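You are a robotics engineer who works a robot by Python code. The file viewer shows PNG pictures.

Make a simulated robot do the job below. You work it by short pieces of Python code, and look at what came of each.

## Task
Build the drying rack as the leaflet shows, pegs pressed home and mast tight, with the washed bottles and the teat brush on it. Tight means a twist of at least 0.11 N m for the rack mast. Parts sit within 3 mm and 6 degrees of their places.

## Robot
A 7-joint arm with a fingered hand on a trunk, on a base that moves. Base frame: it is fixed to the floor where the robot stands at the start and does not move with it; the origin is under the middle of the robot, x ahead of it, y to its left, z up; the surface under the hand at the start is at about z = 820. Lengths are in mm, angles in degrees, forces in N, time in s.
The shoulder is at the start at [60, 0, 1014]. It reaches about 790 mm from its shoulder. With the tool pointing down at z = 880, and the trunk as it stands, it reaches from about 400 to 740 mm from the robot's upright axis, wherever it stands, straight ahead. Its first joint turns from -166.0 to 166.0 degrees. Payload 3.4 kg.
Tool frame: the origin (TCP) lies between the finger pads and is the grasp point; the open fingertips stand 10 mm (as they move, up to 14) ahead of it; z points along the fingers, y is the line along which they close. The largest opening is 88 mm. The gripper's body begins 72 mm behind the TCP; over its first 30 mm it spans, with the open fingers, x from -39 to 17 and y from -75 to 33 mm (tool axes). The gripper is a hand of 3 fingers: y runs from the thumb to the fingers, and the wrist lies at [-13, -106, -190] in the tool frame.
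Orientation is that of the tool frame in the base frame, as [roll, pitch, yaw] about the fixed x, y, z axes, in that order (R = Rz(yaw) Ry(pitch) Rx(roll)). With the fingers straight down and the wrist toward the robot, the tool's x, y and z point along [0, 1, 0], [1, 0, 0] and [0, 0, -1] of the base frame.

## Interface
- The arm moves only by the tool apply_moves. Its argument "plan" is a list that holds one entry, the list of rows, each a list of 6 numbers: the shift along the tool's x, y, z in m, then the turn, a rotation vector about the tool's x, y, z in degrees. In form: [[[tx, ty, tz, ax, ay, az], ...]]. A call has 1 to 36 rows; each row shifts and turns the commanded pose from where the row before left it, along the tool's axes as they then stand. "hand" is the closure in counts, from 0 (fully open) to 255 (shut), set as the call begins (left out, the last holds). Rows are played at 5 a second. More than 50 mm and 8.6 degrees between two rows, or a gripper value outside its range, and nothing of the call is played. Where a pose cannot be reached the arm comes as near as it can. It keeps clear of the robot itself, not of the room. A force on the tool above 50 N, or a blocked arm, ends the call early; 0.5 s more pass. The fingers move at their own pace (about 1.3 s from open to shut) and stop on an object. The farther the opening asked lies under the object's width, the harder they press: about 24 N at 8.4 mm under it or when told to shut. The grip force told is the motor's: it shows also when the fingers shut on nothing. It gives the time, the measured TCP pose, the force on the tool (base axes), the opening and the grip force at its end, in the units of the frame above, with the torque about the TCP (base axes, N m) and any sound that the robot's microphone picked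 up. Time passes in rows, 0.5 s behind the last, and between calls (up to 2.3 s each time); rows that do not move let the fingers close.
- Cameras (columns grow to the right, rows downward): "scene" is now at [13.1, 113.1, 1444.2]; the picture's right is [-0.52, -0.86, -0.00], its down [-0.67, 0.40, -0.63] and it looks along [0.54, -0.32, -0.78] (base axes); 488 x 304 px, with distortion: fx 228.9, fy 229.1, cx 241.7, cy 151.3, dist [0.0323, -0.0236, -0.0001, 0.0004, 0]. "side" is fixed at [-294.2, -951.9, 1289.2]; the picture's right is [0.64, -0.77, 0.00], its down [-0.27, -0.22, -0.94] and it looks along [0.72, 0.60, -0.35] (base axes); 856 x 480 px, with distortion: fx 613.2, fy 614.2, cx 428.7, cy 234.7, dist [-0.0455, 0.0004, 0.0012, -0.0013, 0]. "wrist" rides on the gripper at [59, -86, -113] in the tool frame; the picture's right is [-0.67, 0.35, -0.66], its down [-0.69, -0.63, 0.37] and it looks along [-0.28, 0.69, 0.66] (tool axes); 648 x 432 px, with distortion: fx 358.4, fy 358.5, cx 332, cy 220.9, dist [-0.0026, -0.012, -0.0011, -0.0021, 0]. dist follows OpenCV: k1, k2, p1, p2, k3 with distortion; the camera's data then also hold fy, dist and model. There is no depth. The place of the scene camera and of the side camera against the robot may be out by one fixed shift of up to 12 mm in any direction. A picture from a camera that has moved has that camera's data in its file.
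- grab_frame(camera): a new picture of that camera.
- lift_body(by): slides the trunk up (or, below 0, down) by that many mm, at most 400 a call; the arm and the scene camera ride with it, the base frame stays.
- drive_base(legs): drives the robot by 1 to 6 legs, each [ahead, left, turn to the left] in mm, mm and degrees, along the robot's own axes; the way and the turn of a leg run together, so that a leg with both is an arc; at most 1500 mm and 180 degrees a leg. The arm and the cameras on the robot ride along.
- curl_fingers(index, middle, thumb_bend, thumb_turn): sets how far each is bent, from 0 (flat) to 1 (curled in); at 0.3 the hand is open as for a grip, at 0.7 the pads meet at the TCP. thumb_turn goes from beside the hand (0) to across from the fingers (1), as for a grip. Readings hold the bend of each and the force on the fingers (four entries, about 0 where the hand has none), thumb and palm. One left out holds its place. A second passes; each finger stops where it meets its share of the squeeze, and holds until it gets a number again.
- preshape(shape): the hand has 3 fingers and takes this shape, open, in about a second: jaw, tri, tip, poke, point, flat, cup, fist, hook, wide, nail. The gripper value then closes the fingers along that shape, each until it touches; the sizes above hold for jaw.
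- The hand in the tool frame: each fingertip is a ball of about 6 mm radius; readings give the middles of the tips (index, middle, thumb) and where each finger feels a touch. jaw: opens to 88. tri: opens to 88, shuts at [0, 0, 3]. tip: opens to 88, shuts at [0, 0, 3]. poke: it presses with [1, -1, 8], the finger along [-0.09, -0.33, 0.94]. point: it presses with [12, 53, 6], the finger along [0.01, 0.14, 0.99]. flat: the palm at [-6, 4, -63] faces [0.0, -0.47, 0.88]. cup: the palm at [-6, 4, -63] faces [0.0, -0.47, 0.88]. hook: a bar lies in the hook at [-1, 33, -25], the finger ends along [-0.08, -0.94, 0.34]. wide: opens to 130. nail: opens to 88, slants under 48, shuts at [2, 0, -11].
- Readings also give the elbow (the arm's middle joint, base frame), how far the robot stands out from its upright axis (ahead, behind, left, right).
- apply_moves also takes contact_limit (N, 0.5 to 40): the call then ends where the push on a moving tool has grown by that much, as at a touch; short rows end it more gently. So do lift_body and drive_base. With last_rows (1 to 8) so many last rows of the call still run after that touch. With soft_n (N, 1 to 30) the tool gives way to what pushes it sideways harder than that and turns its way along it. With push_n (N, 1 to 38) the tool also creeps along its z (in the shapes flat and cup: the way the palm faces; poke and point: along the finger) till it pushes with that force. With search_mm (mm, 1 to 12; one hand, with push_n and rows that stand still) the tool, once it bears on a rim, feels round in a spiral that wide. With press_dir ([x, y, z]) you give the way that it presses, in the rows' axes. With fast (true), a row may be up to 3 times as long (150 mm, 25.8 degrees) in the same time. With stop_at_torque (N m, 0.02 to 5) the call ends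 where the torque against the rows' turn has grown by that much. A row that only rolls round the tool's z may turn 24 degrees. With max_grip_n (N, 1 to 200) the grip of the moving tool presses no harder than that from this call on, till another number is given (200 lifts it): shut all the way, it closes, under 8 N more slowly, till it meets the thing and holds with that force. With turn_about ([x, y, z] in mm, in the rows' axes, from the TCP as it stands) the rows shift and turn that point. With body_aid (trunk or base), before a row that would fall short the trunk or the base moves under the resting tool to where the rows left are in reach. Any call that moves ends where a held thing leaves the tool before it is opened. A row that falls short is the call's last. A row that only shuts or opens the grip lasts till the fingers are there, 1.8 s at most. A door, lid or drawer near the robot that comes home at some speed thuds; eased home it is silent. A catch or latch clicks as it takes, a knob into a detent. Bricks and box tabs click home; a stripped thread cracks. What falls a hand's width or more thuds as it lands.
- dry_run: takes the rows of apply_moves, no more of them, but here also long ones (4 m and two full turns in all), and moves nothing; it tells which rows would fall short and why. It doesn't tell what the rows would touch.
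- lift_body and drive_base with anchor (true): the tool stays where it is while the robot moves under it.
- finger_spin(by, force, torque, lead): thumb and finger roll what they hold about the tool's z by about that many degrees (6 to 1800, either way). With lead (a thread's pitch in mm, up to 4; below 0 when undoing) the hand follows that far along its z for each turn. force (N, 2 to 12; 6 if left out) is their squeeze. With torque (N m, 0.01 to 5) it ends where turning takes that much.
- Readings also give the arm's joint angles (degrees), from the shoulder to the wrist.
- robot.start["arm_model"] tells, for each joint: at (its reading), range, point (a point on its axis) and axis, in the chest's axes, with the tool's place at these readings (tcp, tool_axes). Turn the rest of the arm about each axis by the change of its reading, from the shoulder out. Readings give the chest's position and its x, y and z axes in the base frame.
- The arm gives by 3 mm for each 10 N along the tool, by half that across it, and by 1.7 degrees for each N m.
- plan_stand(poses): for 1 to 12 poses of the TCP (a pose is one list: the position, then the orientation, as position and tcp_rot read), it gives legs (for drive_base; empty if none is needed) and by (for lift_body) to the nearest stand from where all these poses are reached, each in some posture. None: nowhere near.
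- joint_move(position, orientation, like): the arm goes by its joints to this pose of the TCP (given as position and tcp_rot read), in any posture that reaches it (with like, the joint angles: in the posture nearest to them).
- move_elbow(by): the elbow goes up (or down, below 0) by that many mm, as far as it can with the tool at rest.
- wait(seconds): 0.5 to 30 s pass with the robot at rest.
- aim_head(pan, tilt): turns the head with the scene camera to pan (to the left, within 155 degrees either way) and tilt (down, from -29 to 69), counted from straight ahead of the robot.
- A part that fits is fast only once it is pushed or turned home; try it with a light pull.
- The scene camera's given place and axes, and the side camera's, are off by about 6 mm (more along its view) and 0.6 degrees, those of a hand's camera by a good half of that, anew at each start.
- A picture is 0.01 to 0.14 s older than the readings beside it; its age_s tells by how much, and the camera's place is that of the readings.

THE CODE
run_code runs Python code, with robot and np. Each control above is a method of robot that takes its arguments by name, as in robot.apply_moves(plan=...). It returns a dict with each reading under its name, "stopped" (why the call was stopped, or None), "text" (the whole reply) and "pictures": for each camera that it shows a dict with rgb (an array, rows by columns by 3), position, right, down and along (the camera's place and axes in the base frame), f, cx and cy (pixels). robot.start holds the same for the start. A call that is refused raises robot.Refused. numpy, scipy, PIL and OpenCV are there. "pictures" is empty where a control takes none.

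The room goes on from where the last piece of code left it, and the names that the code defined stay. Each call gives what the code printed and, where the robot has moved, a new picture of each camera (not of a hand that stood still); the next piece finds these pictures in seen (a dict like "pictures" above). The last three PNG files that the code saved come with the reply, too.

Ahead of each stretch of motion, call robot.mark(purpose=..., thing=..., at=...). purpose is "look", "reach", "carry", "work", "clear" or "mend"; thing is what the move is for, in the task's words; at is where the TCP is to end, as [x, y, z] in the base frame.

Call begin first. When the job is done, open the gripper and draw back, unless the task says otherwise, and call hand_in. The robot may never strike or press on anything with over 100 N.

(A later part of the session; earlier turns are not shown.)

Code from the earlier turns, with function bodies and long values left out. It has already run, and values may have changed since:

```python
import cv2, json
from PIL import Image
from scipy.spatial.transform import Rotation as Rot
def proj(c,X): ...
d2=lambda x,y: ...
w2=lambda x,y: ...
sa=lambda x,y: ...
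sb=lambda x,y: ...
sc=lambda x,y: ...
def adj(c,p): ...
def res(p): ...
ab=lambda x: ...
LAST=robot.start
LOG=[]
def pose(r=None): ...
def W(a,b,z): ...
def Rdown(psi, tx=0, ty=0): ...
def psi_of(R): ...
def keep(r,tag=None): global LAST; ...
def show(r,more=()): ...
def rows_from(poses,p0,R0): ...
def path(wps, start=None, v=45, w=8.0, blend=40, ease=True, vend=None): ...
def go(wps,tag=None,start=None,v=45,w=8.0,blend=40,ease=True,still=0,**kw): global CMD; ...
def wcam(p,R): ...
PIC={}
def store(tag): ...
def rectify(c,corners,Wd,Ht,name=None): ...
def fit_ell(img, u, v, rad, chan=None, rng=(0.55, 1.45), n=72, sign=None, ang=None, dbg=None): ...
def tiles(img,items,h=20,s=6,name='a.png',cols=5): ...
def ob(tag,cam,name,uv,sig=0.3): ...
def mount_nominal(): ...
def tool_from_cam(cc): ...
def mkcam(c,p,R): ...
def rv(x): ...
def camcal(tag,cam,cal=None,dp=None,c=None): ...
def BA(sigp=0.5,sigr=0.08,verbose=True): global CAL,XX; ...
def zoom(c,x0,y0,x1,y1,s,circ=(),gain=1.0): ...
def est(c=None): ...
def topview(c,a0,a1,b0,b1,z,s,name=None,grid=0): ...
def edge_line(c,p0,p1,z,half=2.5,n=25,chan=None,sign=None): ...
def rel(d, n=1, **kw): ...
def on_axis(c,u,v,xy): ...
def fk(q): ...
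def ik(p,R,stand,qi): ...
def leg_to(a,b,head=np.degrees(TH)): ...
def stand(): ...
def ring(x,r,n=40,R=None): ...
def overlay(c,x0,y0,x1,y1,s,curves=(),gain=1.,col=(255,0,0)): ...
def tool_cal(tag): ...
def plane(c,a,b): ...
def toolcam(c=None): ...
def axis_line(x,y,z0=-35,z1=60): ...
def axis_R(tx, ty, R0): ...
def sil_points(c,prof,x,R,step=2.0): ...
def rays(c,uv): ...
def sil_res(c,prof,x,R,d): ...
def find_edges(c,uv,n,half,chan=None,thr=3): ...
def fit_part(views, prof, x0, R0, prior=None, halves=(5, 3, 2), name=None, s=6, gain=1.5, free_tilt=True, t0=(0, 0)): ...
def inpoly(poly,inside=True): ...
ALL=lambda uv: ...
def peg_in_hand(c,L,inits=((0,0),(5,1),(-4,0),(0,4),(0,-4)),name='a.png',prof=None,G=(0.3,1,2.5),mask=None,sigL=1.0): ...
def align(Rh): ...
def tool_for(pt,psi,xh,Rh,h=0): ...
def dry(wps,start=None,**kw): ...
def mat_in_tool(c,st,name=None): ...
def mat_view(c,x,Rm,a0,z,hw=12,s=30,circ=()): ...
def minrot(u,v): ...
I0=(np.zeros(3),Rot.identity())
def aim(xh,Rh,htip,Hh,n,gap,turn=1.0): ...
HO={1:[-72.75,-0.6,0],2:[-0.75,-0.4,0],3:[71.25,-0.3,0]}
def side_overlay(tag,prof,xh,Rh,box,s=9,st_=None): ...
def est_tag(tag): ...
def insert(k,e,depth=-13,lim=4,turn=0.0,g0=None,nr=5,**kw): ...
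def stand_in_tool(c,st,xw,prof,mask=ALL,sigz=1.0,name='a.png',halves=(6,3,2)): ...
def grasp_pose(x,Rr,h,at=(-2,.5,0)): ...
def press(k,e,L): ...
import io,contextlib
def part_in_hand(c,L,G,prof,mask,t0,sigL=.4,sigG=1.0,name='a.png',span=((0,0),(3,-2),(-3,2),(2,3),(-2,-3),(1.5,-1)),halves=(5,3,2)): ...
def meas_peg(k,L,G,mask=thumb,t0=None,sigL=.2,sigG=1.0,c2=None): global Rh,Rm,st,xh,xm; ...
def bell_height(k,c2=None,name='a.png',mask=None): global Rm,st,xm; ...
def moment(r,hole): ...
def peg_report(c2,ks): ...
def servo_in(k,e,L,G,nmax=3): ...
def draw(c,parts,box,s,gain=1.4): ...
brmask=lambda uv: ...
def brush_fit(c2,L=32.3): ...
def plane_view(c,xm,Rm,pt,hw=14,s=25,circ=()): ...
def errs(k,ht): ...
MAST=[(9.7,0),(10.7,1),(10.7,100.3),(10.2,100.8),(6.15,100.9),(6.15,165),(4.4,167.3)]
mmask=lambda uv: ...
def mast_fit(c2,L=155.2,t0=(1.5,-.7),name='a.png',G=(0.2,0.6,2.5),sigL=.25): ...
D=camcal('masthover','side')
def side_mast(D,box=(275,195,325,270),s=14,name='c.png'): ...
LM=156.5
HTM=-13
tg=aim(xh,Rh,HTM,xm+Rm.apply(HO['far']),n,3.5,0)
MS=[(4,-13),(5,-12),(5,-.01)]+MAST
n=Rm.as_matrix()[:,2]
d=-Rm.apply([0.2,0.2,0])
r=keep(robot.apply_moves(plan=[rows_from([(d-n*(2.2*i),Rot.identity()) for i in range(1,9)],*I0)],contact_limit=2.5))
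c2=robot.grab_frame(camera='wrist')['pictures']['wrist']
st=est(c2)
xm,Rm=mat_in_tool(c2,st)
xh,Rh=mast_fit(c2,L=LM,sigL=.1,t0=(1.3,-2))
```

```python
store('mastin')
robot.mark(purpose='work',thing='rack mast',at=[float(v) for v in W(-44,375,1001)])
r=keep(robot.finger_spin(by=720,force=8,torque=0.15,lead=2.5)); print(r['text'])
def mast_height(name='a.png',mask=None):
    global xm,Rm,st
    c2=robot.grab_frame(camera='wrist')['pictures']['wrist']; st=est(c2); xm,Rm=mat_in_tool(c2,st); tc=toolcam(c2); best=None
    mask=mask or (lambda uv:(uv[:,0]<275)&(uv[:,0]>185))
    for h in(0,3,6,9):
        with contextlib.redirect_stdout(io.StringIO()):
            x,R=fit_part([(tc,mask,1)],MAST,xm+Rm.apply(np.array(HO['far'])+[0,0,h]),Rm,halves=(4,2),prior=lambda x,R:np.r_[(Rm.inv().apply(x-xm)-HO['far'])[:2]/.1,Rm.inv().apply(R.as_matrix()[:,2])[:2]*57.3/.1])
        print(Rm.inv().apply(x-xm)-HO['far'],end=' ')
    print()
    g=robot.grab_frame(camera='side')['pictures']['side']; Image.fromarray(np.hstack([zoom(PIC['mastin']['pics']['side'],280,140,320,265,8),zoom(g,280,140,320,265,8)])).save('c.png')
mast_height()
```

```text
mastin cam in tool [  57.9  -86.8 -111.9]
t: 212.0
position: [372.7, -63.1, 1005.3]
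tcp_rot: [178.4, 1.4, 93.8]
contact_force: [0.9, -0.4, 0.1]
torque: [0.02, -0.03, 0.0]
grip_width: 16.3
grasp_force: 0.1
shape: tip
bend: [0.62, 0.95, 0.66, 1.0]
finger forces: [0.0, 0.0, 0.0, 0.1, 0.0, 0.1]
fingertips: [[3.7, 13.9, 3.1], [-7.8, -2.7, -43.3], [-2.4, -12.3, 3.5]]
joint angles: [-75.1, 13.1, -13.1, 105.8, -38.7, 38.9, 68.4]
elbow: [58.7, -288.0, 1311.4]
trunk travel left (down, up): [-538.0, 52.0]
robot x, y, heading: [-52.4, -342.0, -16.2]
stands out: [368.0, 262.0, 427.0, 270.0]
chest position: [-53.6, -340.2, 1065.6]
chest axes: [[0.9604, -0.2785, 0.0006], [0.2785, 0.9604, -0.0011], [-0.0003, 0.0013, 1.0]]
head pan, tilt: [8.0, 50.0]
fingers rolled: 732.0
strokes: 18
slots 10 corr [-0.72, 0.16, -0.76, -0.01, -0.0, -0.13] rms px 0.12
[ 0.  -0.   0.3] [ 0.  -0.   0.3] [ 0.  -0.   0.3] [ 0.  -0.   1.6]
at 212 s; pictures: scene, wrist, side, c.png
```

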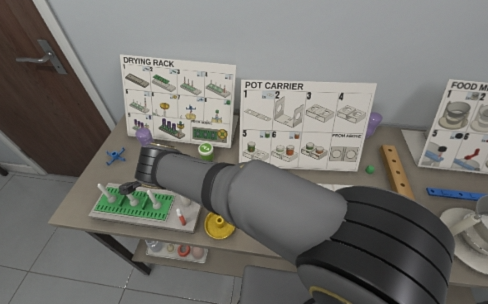

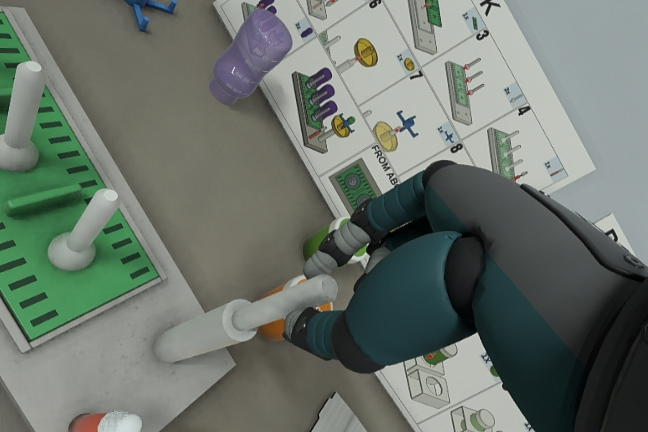

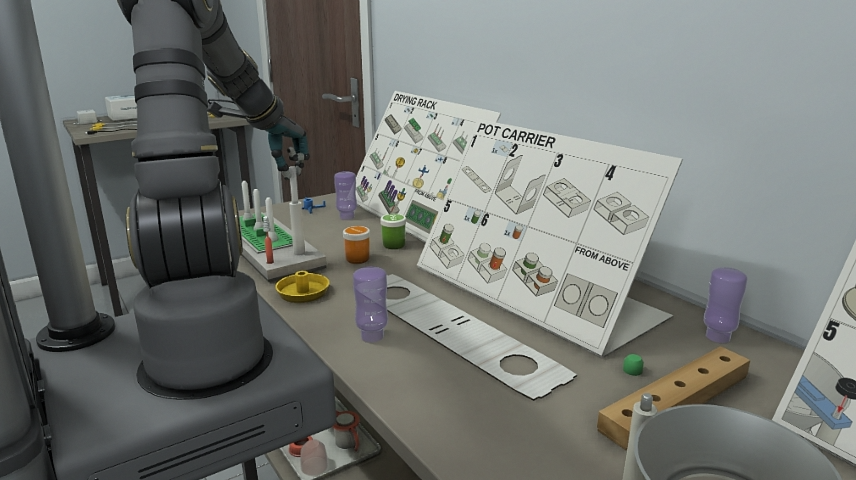

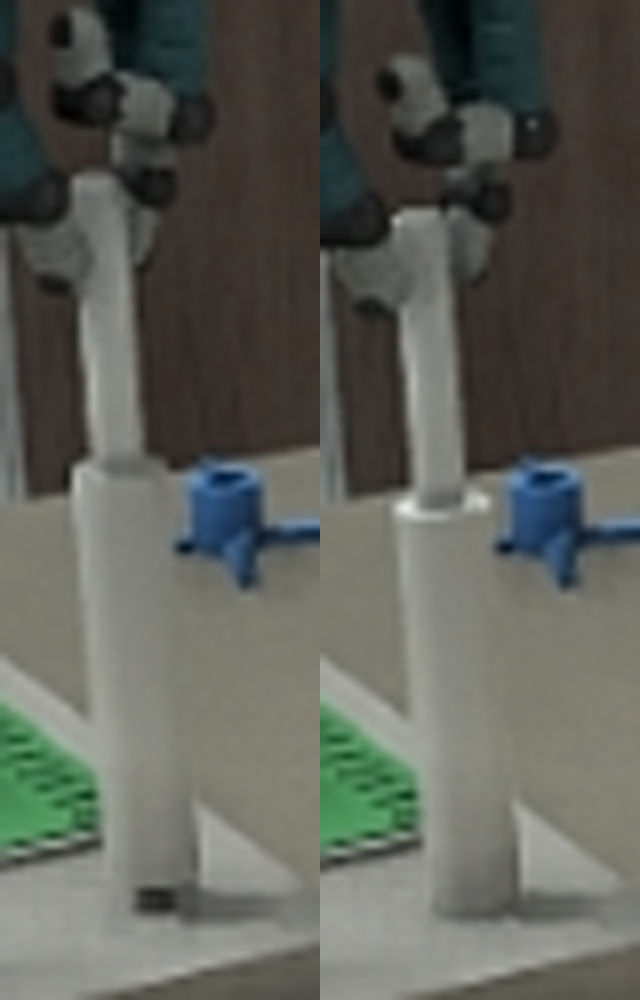

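```python
print(r['stopped'])
r=rel((0,0,-7),2)
r=keep(robot.finger_spin(by=240,force=10,torque=0.16,lead=4)); print(r['stopped']); print(r['text'])
mast_height()
```

```text
None
t 212.8 stop: None | ab [-44.5 373.4 997.1] psi 19.9 z-axis [0.8 2. ] F [ 0.6 -0.2  1.1] T [-0.02, 0.01, -0.01] w 16.3 gf 0.1
None
t: 246.3
position: [370.5, -62.7, 994.0]
tcp_rot: [177.9, -0.7, 28.8]
contact_force: [-0.2, -0.8, -0.3]
mean force: [-0.95, 0.02, 0.15]
torque: [-0.01, 0.0, -0.02]
grip_width: 13.5
grasp_force: 0.0
shape: tip
bend: [0.65, 1.0, 0.65, 1.0]
finger forces: [1.0, 0.0, 0.0, 0.0, 0.4, 0.1]
fingertips: [[0.0, 11.0, 3.6], [-7.7, -1.7, -49.3], [-1.3, -11.2, 2.4]]
touch: [[1.4, 6.7, 3.4], -, [0.7, -5.5, 1.5]]
joint angles: [-78.6, 38.1, -15.8, 72.1, -27.0, 85.5, 115.8]
elbow: [98.8, -196.0, 1250.5]
trunk travel left (down, up): [-538.0, 52.0]
robot x, y, heading: [-52.4, -342.0, -16.2]
stands out: [363.0, 262.0, 522.0, 270.0]
chest position: [-53.5, -340.0, 1065.6]
chest axes: [[0.9604, -0.2785, 0.0005], [0.2785, 0.9604, -0.0013], [-0.0002, 0.0014, 1.0]]
head pan, tilt: [8.0, 50.0]
fingers rolled: 240.0
strokes: 5
slots 3 corr [-1.79, -0.24, 1.82, -0.0, -0.0, -0.95] rms px 0.10
[-0.  -1.   0.3] [-0.  -0.9  0.3] [-0.  -1.   0.4] [-0.  -1.  11.5]
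at 246 s; pictures: scene, wrist, side, c.png
```

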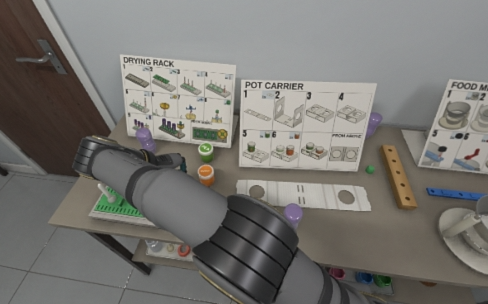

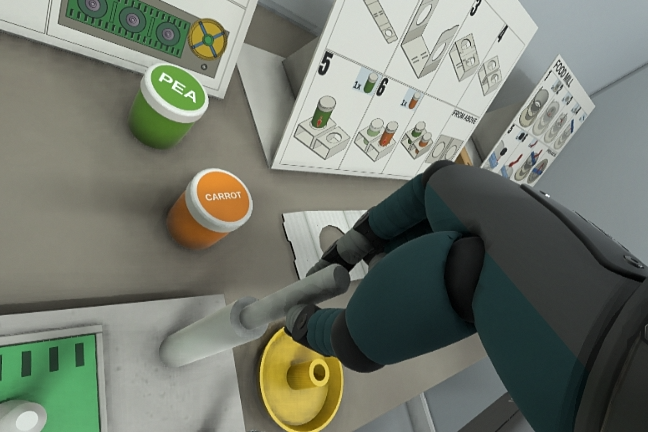

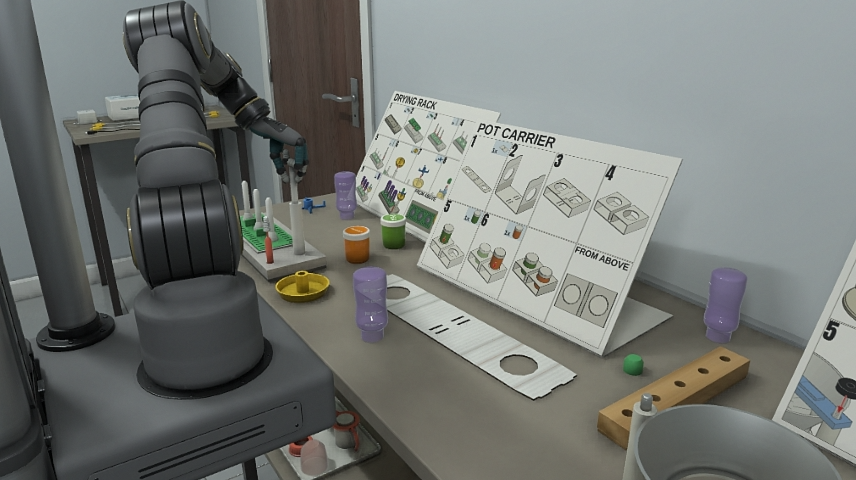

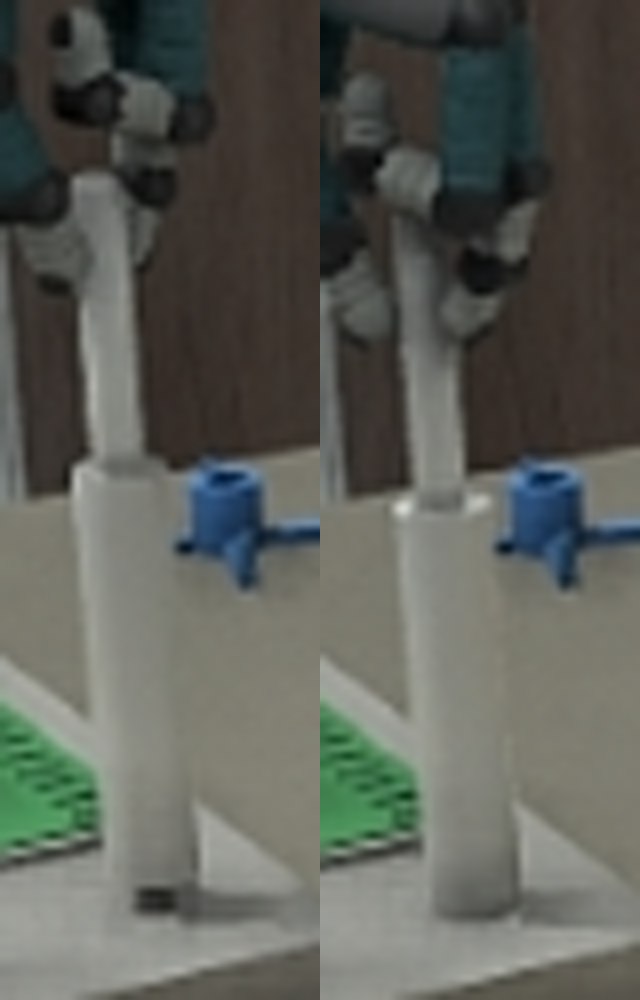

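```python
store('mastspun'); st=est(PIC['mastspun']['pics']['wrist']); p,R=st
MX=W(-43.6,375.6,0)
def tilted(psi,z,th=35):
    R=Rdown(psi,0,th); return MX+[0,0,z]-R.apply([-1.2,1,2.5]),R
print(Rdown(0,0,35).inv().apply([0,0,1]))
q=np.array(LAST['joint angles'])
for ps in(-40,-20,0,20):
    for d in(0,-35): print(ps+d,*ik(*tilted(ps+d,932),(343,44,1065),q))
wp=[(p+[0,0,45],R),tilted(-15,1036),tilted(-15,932),tilted(-55,932)]
dry(wp,st,blend=10);
```

```text
mastspun cam in tool [  58.8  -87.5 -112.6]
[ 0.6  0.  -0.8]
-40 [-77.6  25.5  -5.3 111.3 -65.   51.2 172. ] 0.0005958718005298025
-75 [-89.8  44.9 -21.9  82.1 -31.5  76.2 172. ] 0.0009170059179988935
-20 [-84.3  19.  -18.2 122.6 -82.2  30.9 172. ] 0.009647897306342962
-55 [-84.5  32.9 -12.  100.1 -50.4  61.6 172. ] 0.000820809110954011
0 [ -15.3   19.9   45.7  128.4 -116.2   29.   172. ] 0.005653432217966854
-35 [-75.   23.4  -3.5 114.6 -70.   47.6 172. ] 0.0004266417895258946
20 [-52.7  15.1  -4.5 127.2 -34.  -13.5  77.6] 0.00035132058847360363
-15 [-109.4   23.9  -47.5  124.6  -80.7   17.1  172. ] 0.013435991928384652
16 every row is in reach
at 246 s; pictures: scene, wrist, side
```

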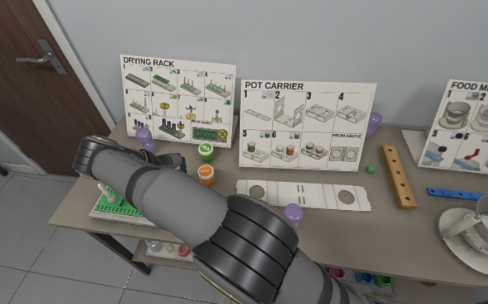

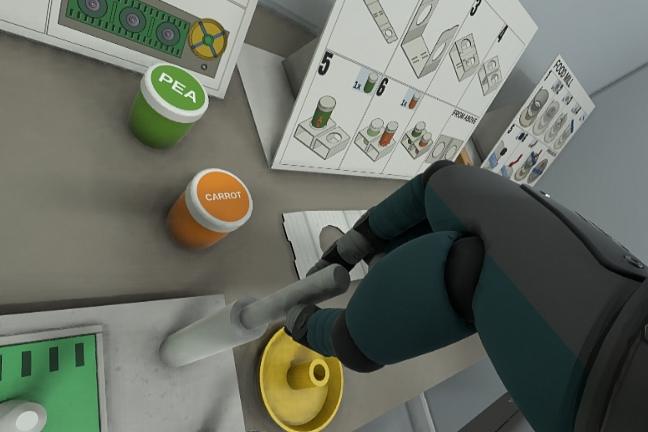

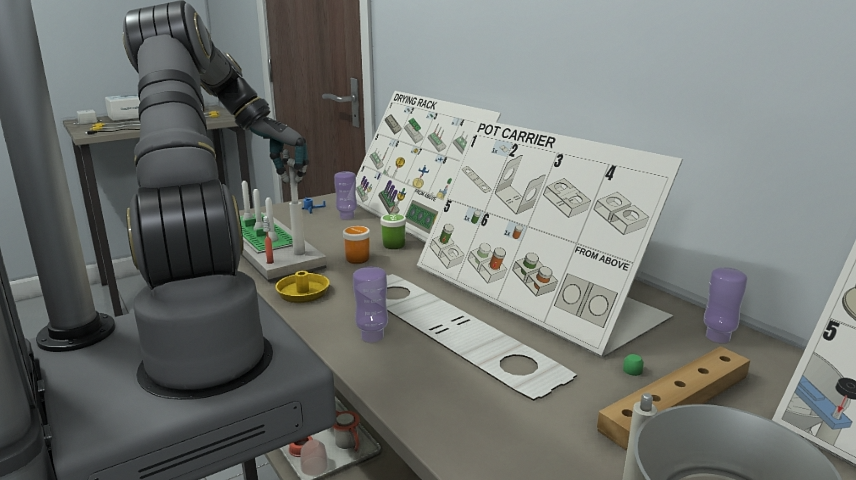

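```python
q=np.array([-75,20,-13,105,-38,39,68.])
for th in(-33,33):
    for ps in(-60,-45,-30,-15,0,15,30,60,90,110): print(th,ps,*ik(*tilted(ps,932,th),(343,44,1065),q))
```

```text
-33 -60 [-68.4  69.7 -26.2  31.8  -0.1 115.   98.5] 15.896216123118238
-33 -45 [-72.1  74.3 -35.1  26.1  -0.2 115.   84.2] 8.421932684112832
-33 -30 [-67.2  70.8  -1.9  29.1 -34.7 112.1  80.7] 0.0017271326436294132
-33 -15 [-70.4  57.7  -2.5  52.8 -38.5  96.1  77.5] 0.0004897528958919117
-33 0 [-72.8  48.4  -2.6  69.1 -43.9  82.7  73.5] 0.0002482640881929884
-33 15 [-74.2  40.3  -2.5  83.  -50.4  69.8  70. ] 0.00012638085129112515
-33 30 [-74.5  33.   -2.4  95.3 -58.   57.1  67.1] 4.809236831830147e-05
-33 60 [-70.5  20.9  -2.3 114.5 -79.3  31.2  64. ] 0.00012433593918893633
-33 90 [-77.8  15.5 -21.2 123.9 -11.9  -6.3 -29.2] 0.0013245225819419743
-33 110 [-51.7  15.2  -2.5 122.9 -80.  -18.9  15.5] 0.00017491160642817168
33 -60 [-77.8  35.1  -4.4  94.7 -49.2  68.6 171.9] 0.00013026957561964038
33 -45 [-76.7  27.9  -3.9 106.5 -59.2  56.3 169.2] 0.00019060408887107755
33 -30 [-73.5  21.8  -3.3 116.2 -71.4  43.9 167.4] 0.0002978723340347487
33 -15 [-67.9  17.   -2.4 123.3 -87.3  31.  168. ] 0.0005059270267157074
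33 0 [ -40.6   15.2   19.4  127.2 -110.9   22.2  172. ] 0.005872711405946561
33 15 [-58.2  14.4  -7.  127.3  -3.8  -9.6  52.6] 0.00034583766578077734
33 30 [-46.   16.7  -1.2 123.7 -67.8 -16.9  99.9] 0.0003532365031318897
33 60 [-35.2  27.3   1.9 107.3  71.   41.4 -66.9] 0.000517373629753644
33 90 [ -39.7   42.4   -5.2   82.3 -123.3  -69.3  108.9] 0.00033354944437681295
33 110 [ -41.3   54.5   -5.8   61.  -130.5  -86.9  105.4] 0.0005367302415782434
at 246 s; pictures: none, as the robot has not moved
```

```python
robot.mark(purpose='reach',thing='rack mast (thick part, to tighten it)',at=[float(v) for v in tilted(27,931,-33)[0]])
r=go([(p+[0,0,46],R)],'mastoff',start=st,v=22,hand=150,ease=True)
r=keep(robot.preshape(shape='jaw')); show(r,['fingertips'])
st=est()
wp=[tilted(27,1040,-33),tilted(27,965,-33)]
if dry(wp,st,blend=12):
    r=go(wp,'mastside',start=st,blend=12,v=35,hand=120,max_grip_n=200,still=1); show(r,['joint angles','finger forces'])
```

```text
t 247.6 stop: None | ab [ -45.2  371.8 1042.5] psi -45.2 z-axis [1. 2.] F [-0.2  0.1 -0.9] T [-0.01, 0.0, -0.01] w 36.6 gf 0.0
t 248.5 stop: None | ab [ -45.2  371.9 1042.4] psi -45.2 z-axis [1. 2.] F [0.2 0.4 0.8] T [-0.04, 0.0, -0.01] w 80.8 gf 0.1
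   fingertips [[5.0, 47.9, 2.7], [-9.4, 43.0, 3.7], [0.0, -49.7, 2.2]]
13 every row is in reach

t 251.9 stop: None | ab [-44.9 374.2 964.3] psi 26.9 z-axis [27.8 14.4] F [ 1.  -0.3 -0.4] T [0.02, -0.01, 0.0] w 46.3 gf 0.1
t 251.9 stop: None | ab [-44.9 374.2 964.3] psi 26.9 z-axis [27.8 14.4] F [ 1.  -0.3 -0.4] T [0.02, -0.01, 0.0] w 46.3 gf 0.1
   joint angles [-78.8, 31.2, -8.3, 92.2, -52.0, 60.1, 62.3]
   finger forces [0.1, 0.1, 0.0, 0.0, 0.0, 0.0]
at 252 s; pictures: scene, wrist, side
```

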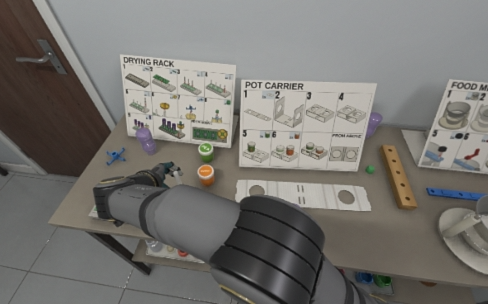

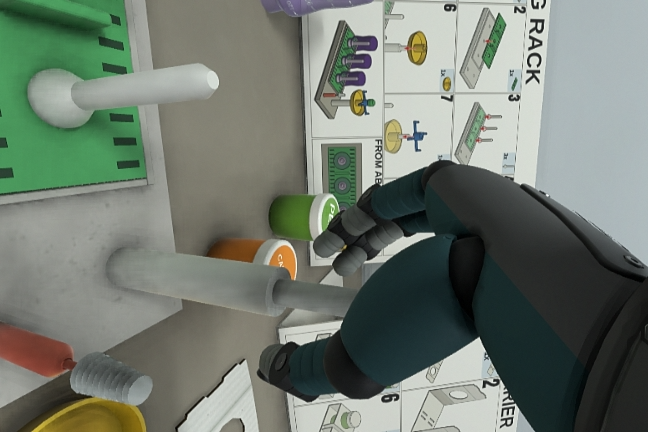

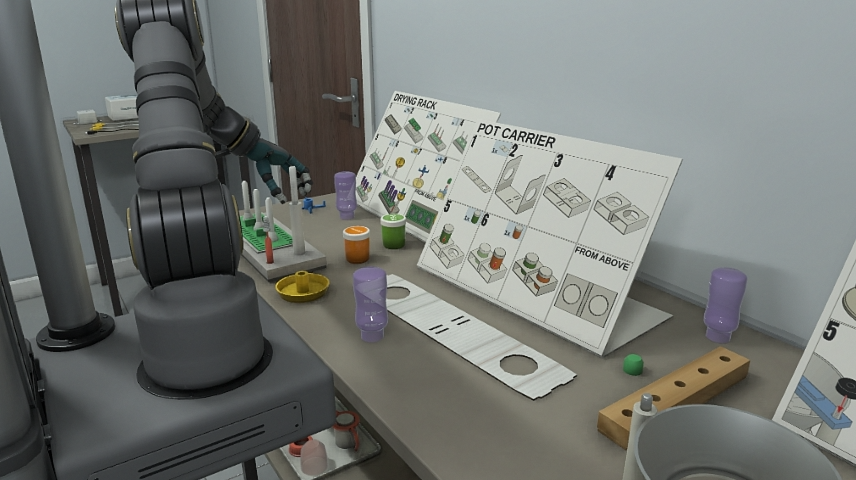

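```python
import inspect
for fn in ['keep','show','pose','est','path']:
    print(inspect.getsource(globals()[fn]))
print(LAST['text'])
store('mastjaw')
Image.fromarray(seen['wrist']['rgb']).resize((1296,864),Image.BICUBIC).save('b.png')
st=est(seen['wrist'])
x,Rr=stand_in_tool(seen['wrist'],st,[*MX[:2],844.3],MAST,mask=ALL)
```

```text
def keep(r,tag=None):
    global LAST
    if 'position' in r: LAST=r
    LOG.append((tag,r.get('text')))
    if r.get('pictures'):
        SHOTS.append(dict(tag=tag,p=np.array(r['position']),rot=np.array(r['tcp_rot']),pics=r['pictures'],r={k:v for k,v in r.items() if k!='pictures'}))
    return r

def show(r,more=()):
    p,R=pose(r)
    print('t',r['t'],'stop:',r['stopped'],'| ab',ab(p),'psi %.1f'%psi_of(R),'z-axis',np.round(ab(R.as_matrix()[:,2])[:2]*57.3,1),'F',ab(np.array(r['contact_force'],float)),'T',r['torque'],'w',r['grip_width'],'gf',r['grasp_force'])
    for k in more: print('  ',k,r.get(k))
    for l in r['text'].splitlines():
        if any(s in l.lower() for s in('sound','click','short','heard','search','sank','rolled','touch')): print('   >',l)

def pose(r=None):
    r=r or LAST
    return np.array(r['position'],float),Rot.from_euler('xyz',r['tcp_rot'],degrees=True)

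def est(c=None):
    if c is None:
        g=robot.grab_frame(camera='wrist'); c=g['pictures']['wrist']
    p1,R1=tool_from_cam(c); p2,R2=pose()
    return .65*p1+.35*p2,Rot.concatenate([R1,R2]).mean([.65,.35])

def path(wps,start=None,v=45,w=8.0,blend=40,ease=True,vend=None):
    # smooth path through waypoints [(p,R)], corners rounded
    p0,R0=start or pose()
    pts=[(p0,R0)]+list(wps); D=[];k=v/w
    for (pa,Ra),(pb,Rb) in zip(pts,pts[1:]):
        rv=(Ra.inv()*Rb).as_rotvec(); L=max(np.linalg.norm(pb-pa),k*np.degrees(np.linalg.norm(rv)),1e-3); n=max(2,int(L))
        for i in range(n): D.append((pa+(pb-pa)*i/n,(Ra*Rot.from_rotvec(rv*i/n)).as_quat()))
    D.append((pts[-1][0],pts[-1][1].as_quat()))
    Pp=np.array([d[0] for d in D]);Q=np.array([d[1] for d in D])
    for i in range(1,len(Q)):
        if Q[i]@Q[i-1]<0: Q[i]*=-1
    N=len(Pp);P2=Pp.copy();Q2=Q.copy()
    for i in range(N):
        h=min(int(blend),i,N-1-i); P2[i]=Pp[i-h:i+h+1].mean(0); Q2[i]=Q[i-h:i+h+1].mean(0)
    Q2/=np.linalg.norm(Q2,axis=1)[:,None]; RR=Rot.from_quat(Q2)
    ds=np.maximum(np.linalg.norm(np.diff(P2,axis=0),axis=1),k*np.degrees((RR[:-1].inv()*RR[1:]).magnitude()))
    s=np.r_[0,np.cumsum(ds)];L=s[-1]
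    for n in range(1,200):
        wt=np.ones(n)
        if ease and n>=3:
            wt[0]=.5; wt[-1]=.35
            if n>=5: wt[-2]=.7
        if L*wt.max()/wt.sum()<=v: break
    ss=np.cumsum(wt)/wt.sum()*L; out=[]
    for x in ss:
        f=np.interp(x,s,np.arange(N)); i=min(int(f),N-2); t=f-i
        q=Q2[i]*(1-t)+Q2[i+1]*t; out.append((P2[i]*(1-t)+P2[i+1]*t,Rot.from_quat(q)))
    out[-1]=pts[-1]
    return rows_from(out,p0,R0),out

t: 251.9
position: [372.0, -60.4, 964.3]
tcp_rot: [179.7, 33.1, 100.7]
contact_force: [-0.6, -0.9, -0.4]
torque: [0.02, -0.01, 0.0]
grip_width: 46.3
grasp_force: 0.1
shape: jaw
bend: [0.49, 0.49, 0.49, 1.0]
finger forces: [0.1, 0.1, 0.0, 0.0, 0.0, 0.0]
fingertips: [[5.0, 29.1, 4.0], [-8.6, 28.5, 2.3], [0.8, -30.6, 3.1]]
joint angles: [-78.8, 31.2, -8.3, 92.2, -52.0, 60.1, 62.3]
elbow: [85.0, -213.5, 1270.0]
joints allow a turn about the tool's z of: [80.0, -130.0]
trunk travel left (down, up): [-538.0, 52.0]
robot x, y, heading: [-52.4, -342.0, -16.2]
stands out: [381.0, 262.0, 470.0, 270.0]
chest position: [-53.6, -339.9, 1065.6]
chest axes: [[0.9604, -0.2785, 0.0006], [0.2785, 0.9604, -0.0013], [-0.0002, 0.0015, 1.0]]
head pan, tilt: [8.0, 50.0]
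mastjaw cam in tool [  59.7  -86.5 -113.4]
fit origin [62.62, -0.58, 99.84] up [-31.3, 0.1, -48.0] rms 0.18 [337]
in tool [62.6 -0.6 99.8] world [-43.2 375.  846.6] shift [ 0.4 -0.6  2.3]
at 252 s; pictures: b.png, a.png
```

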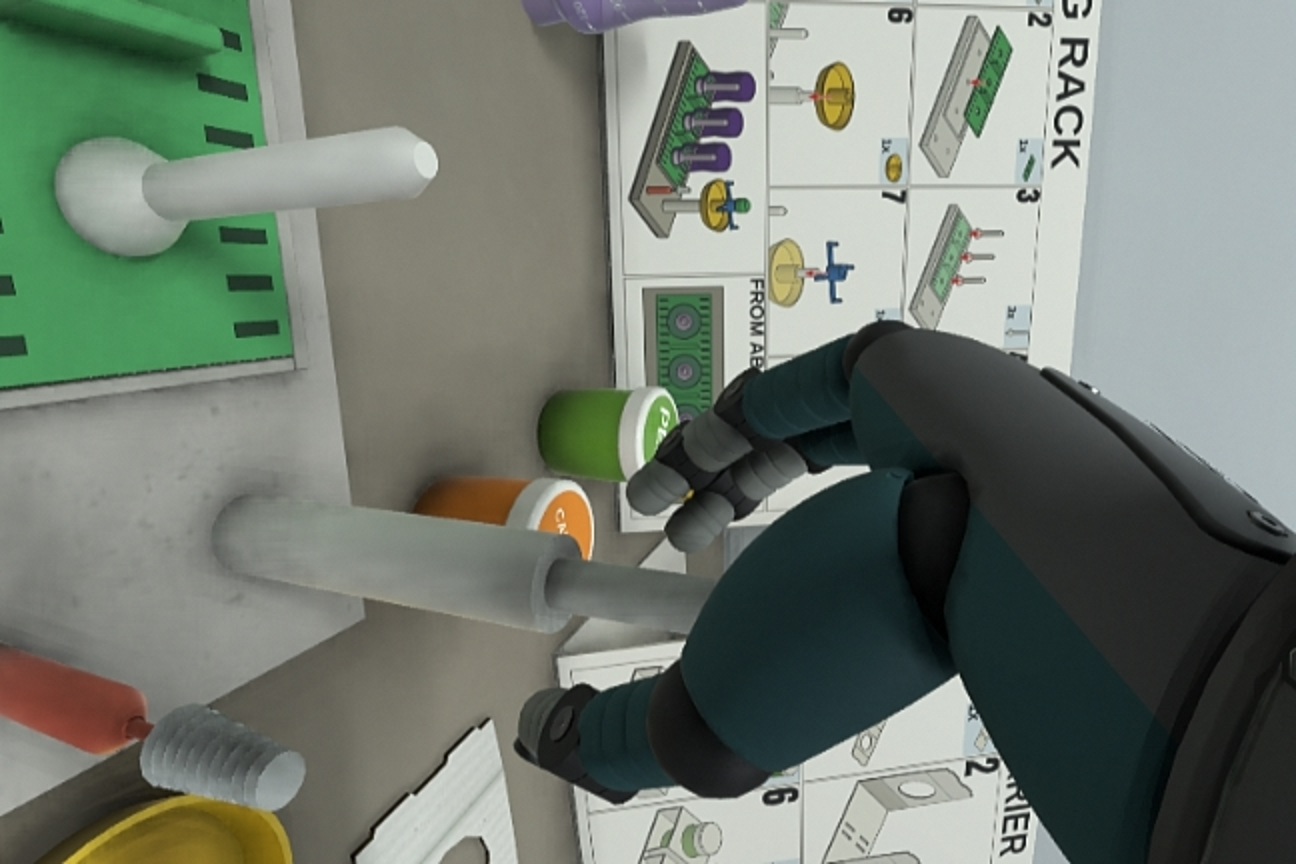

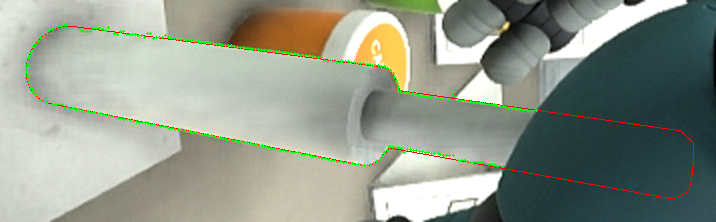

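```python
up=Rr.apply([0,0,1.]); G=np.array([-1.2,0.3,2.5])
tgt=x+up*85.5-G
print(tgt)
robot.mark(purpose='reach',thing='rack mast',at=[float(v) for v in st[0]+st[1].apply(tgt)])
r=go([(tgt,Rot.identity())],'mastjawdown',start=I0,v=9,contact_limit=4)
```

```text
[17.2 -0.7 25.7]
t 253.7 stop: None | ab [-45.5 373.5 933.7] psi 27.1 z-axis [27.7 14.5] F [-0.2 -0.6  1.3] T [-0.03, -0.01, -0.03] w 46.3 gf 0.1
at 254 s; pictures: scene, wrist, side
```

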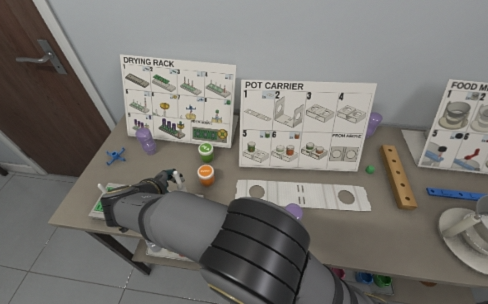

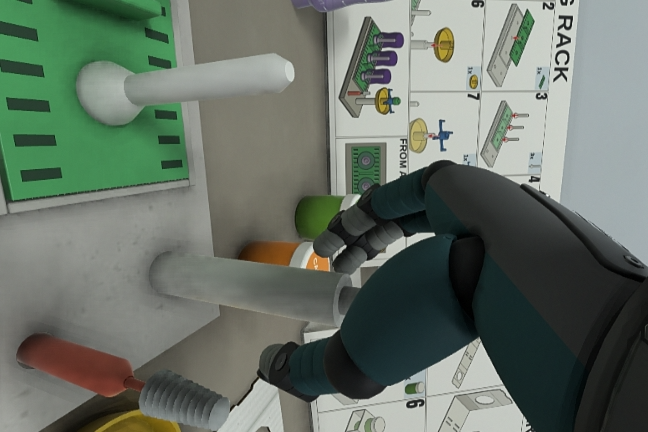

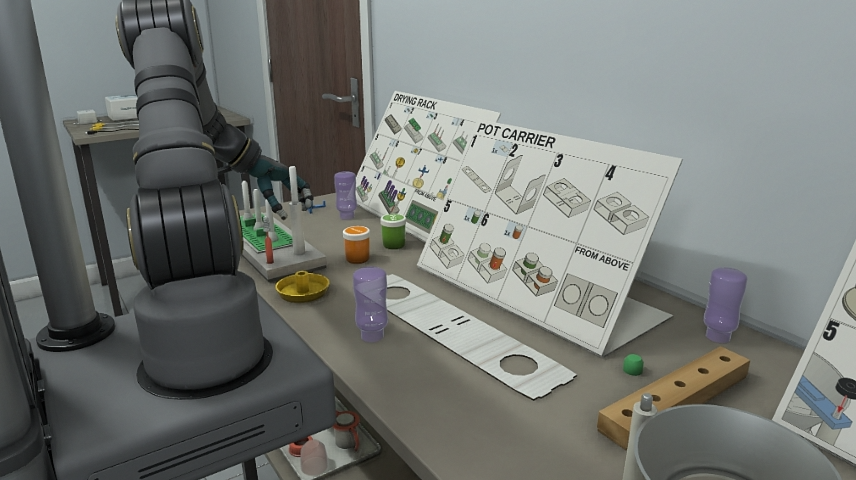

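```python
store('mastjaw2')
st=est(seen['wrist'])
x,Rr=stand_in_tool(seen['wrist'],st,[*MX[:2],844.3],MAST,mask=lambda uv:uv[:,0]<345)
up=Rr.apply([0,0,1.]); print('axis at z=2.5',x+up*(2.5-x[2])/up[2],'h',(2.5-x[2])/up[2])
r=keep(robot.apply_moves(plan=[[[0.]*6]*4],hand=255),'mastgrip'); show(r,('finger forces','fingertips'))
print(r['text'])
```

```text
mastjaw2 cam in tool [  59.1  -87.8 -114.5]
fit origin [45.56, 1.0, 75.6] up [-30.3, -0.6, -48.6] rms 0.15 [271]
in tool [45.6  1.  75.6] world [-43.3 375.3 846.4] shift [ 0.3 -0.3  2.1]
axis at z=2.5 [-0.   0.1  2.5] h 86.15536269108823
t 256.8 stop: None | ab [-44.9 373.2 933.6] psi 27.1 z-axis [27.7 14.5] F [-0.8  3.5  1.6] T [0.03, -0.02, 0.01] w 14.3 gf 18.0
   finger forces [11.1, 6.7, 0.0, 0.1, 15.2, 0.0]
   fingertips [[6.0, 14.6, 3.2], [-9.4, 13.9, 3.8], [-0.1, -12.7, 1.9]]
   > touch: [[5.6, 12.2, 3.7], [-7.4, 11.2, 3.2], [-0.7, -9.7, 1.7]]
t: 256.8
position: [371.1, -60.1, 933.6]
tcp_rot: [179.6, 33.0, 100.8]
contact_force: [3.6, -0.2, 1.6]
mean force: [0.84, 0.02, 0.06]
torque: [0.03, -0.02, 0.01]
grip_width: 14.3
grasp_force: 18.0
shape: jaw
bend: [0.62, 0.63, 0.64, 1.0]
finger forces: [11.1, 6.7, 0.0, 0.1, 15.2, 0.0]
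fingertips: [[6.0, 14.6, 3.2], [-9.4, 13.9, 3.8], [-0.1, -12.7, 1.9]]
touch: [[5.6, 12.2, 3.7], [-7.4, 11.2, 3.2], [-0.7, -9.7, 1.7]]
joint angles: [-79.2, 34.4, -8.6, 93.4, -53.5, 57.4, 66.4]
elbow: [88.6, -201.4, 1260.8]
joints allow a turn about the tool's z of: [80.0, -130.0]
trunk travel left (down, up): [-538.0, 52.0]
robot x, y, heading: [-52.4, -342.0, -16.2]
stands out: [372.0, 262.0, 471.0, 270.0]
chest position: [-53.3, -340.0, 1065.6]
chest axes: [[0.9604, -0.2785, 0.0004], [0.2785, 0.9604, -0.0014], [0.0, 0.0014, 1.0]]
head pan, tilt: [8.0, 50.0]
at 257 s; pictures: scene, wrist, side, a.png
```

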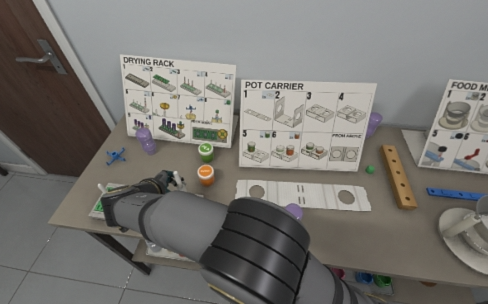

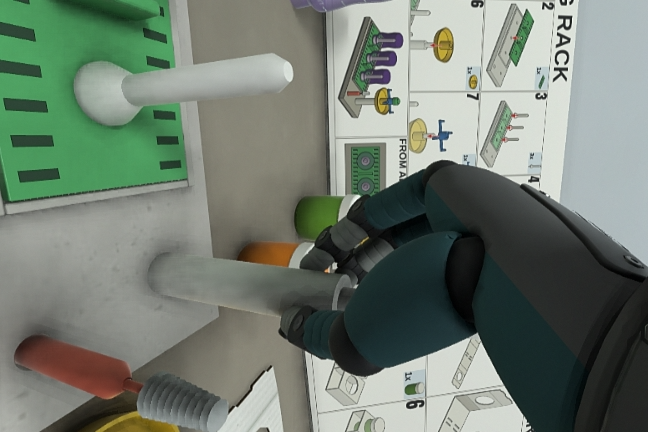

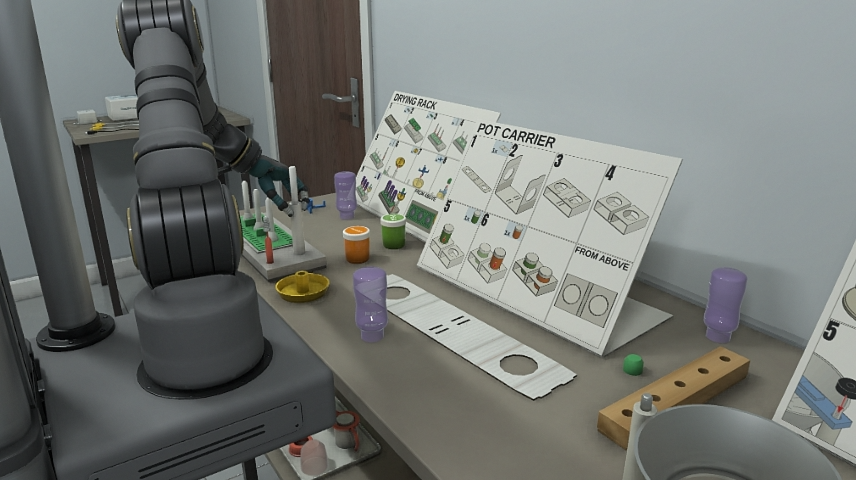

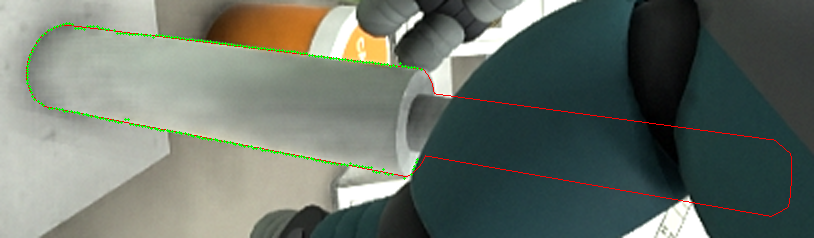

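```python
store('mastgrip')
p,R=est(seen['wrist']); up=R.inv().apply([0,0,1.]); print(up)
robot.mark(purpose='work',thing='rack mast',at=[float(v) for v in p])
rows=[[0,0,0]+[float(v) for v in -1.25*up]]*26
r=keep(robot.apply_moves(plan=[rows],turn_about=[-0.5,0.3,2.5],stop_at_torque=0.16),'twist'); show(r,('finger forces','fingertips'))
print(r['text'])
```

```text
mastgrip cam in tool [  60.5  -87.5 -113.3]
[-0.5  0.  -0.8]
t 263.0 stop: stopped in row 15: the torque grew by the amount asked; the commanded pose is now the measured one | ab [-46.2 373.1 933. ] psi 10.9 z-axis [30.4  6. ] F [-1.   3.   0.5] T [0.05, -0.09, 0.18] w 12.6 gf 24.2
   finger forces [19.2, 10.8, 0.0, 0.0, 21.7, 0.0]
   fingertips [[4.7, 14.6, 3.9], [-10.3, 12.4, 3.5], [0.3, -11.1, 1.0]]
   > touch: [[3.1, 12.6, 3.9], [-7.6, 10.3, 1.9], [0.1, -8.8, 2.0]]
t: 263.0
position: [371.3, -58.8, 933.0]
tcp_rot: [179.8, 32.7, 84.7]
contact_force: [3.1, 0.1, 0.5]
torque: [0.05, -0.09, 0.18]
grip_width: 12.6
grasp_force: 24.2
shape: jaw
bend: [0.62, 0.63, 0.64, 1.0]
finger forces: [19.2, 10.8, 0.0, 0.0, 21.7, 0.0]
fingertips: [[4.7, 14.6, 3.9], [-10.3, 12.4, 3.5], [0.3, -11.1, 1.0]]
touch: [[3.1, 12.6, 3.9], [-7.6, 10.3, 1.9], [0.1, -8.8, 2.0]]
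joint angles: [-78.0, 42.4, -8.6, 79.8, -44.9, 71.1, 69.3]
elbow: [98.0, -185.0, 1236.9]
joints allow a turn about the tool's z of: [50.0, -130.0]
trunk travel left (down, up): [-538.0, 52.0]
robot x, y, heading: [-52.5, -342.0, -16.2]
stands out: [375.0, 262.0, 510.0, 270.0]
chest position: [-53.1, -339.8, 1065.6]
chest axes: [[0.9604, -0.2785, 0.0002], [0.2785, 0.9604, -0.0016], [0.0003, 0.0016, 1.0]]
head pan, tilt: [8.0, 50.0]
stopped in row 15: the torque grew by the amount asked; the commanded pose is now the measured one
at 263 s; pictures: scene, wrist, side
```

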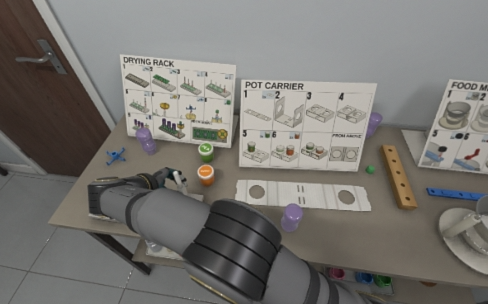

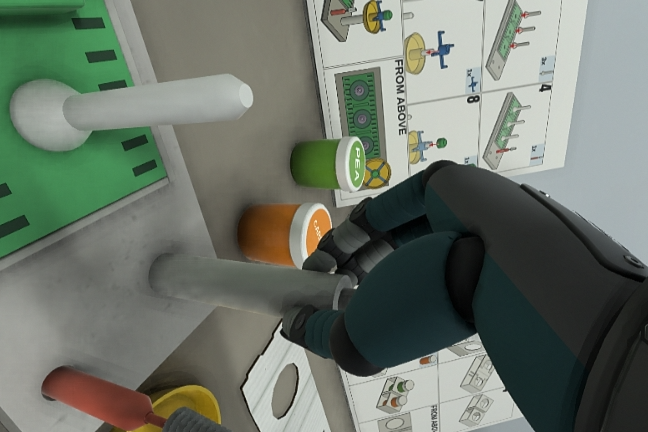

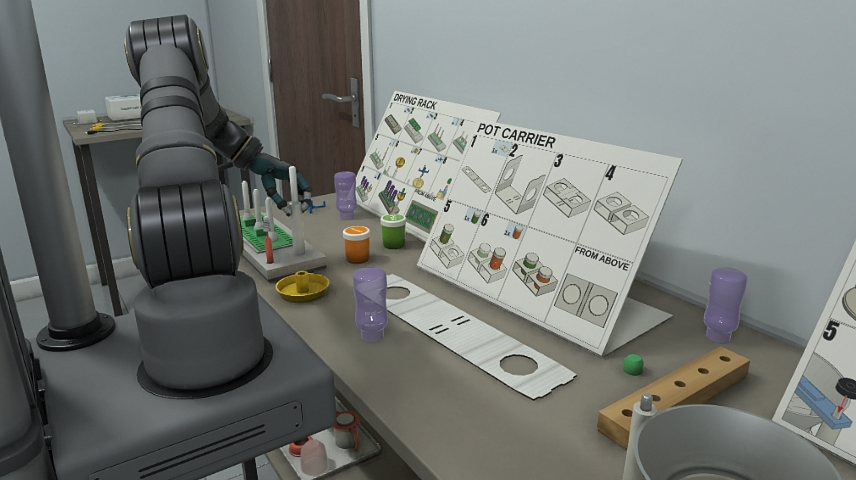

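```python
store('twisted')
r=keep(robot.wait(seconds=0.5)); show(r,('finger forces','mean force'))
print(LOG[-1][1][:400])
```

```text
twisted cam in tool [  59.4  -87.1 -113.6]
t 263.5 stop: None | ab [-46.2 373.1 933. ] psi 10.9 z-axis [30.4  6. ] F [-1.   2.4 -0.7] T [0.06, -0.04, 0.17] w 12.6 gf 23.8
   finger forces [19.2, 10.8, 0.0, 0.0, 21.7, 0.0]
   mean force [2.46, 0.09, 0.43]
   > touch: [[3.6, 10.9, 3.8], [-8.1, 11.5, 2.1], [0.5, -9.2, 2.6]]
t: 263.5
position: [371.3, -58.8, 933.0]
tcp_rot: [179.8, 32.7, 84.7]
contact_force: [2.6, 0.3, -0.7]
mean force: [2.46, 0.09, 0.43]
torque: [0.06, -0.04, 0.17]
grip_width: 12.6
grasp_force: 23.8
shape: jaw
bend: [0.62, 0.63, 0.64, 1.0]
finger forces: [19.2, 10.8, 0.0, 0.0, 21.7, 0.0]
fingertips: [[4.7, 14.6, 3.9], [-10.3, 12.4, 3.5], [0.3, -11.1, 1.0]]
touch: [[3.6, 10.9, 3.8], [-8.1, 11.5, 2.1],
at 264 s; pictures: scene, wrist, side
```

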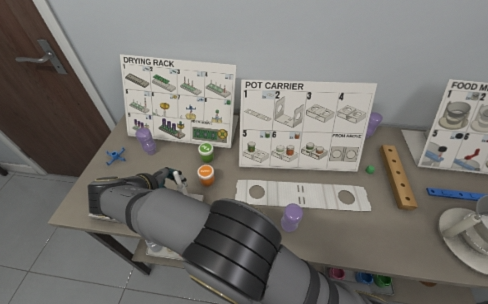

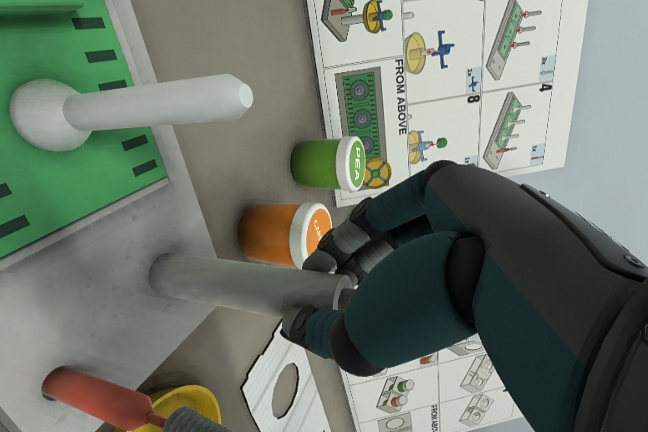

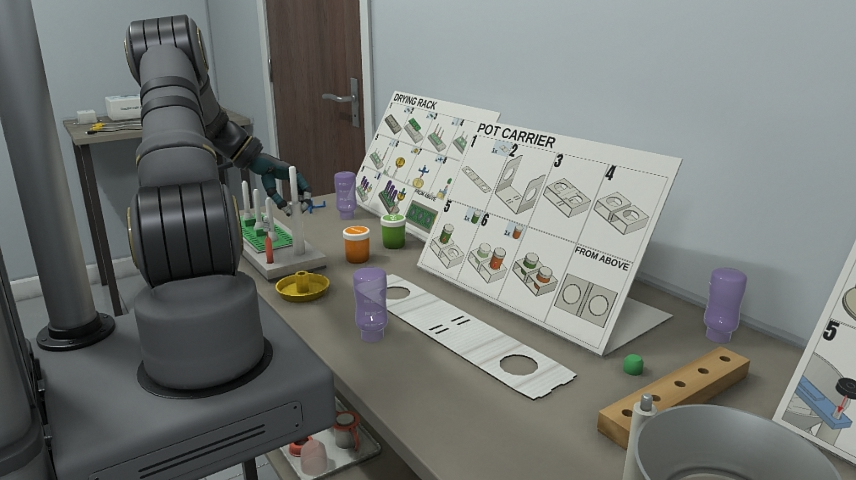

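```python
store('twisted2')
print(list(PIC.keys()))
a=np.rot90(zoom(PIC['mastjaw']['pics']['wrist'],295,0,560,220,4),1)
b=np.rot90(zoom(PIC['twisted']['pics']['wrist'],295,0,560,220,4),1)
Image.fromarray(np.hstack([a,b])).save('a.png')
```

```text
twisted2 cam in tool [  59.5  -87.1 -113.6]
['start', 'way1', 'premat', 'matgrip', 'mathover', 'matset', 'matclear', 'stand2', 'prep1', 'p1grip', 'p1open', 'p1grip2', 'p1up', 'h1hover', 'h1touch', 'p1home', 'prep2', 'p2grip', 'h2hover', 'p2snap', 'p2clear', 'p3down', 'h3hover', 'p3clear', 'prebrush', 'brdown', 'brup', 'brhover', 'brclear', 'premast', 'mastdown', 'mastup', 'masthover', 'mastin', 'mastspun', 'mastjaw', 'mastjaw2', 'mastgrip', 'twisted', 'twisted2']
at 264 s; pictures: a.png
```

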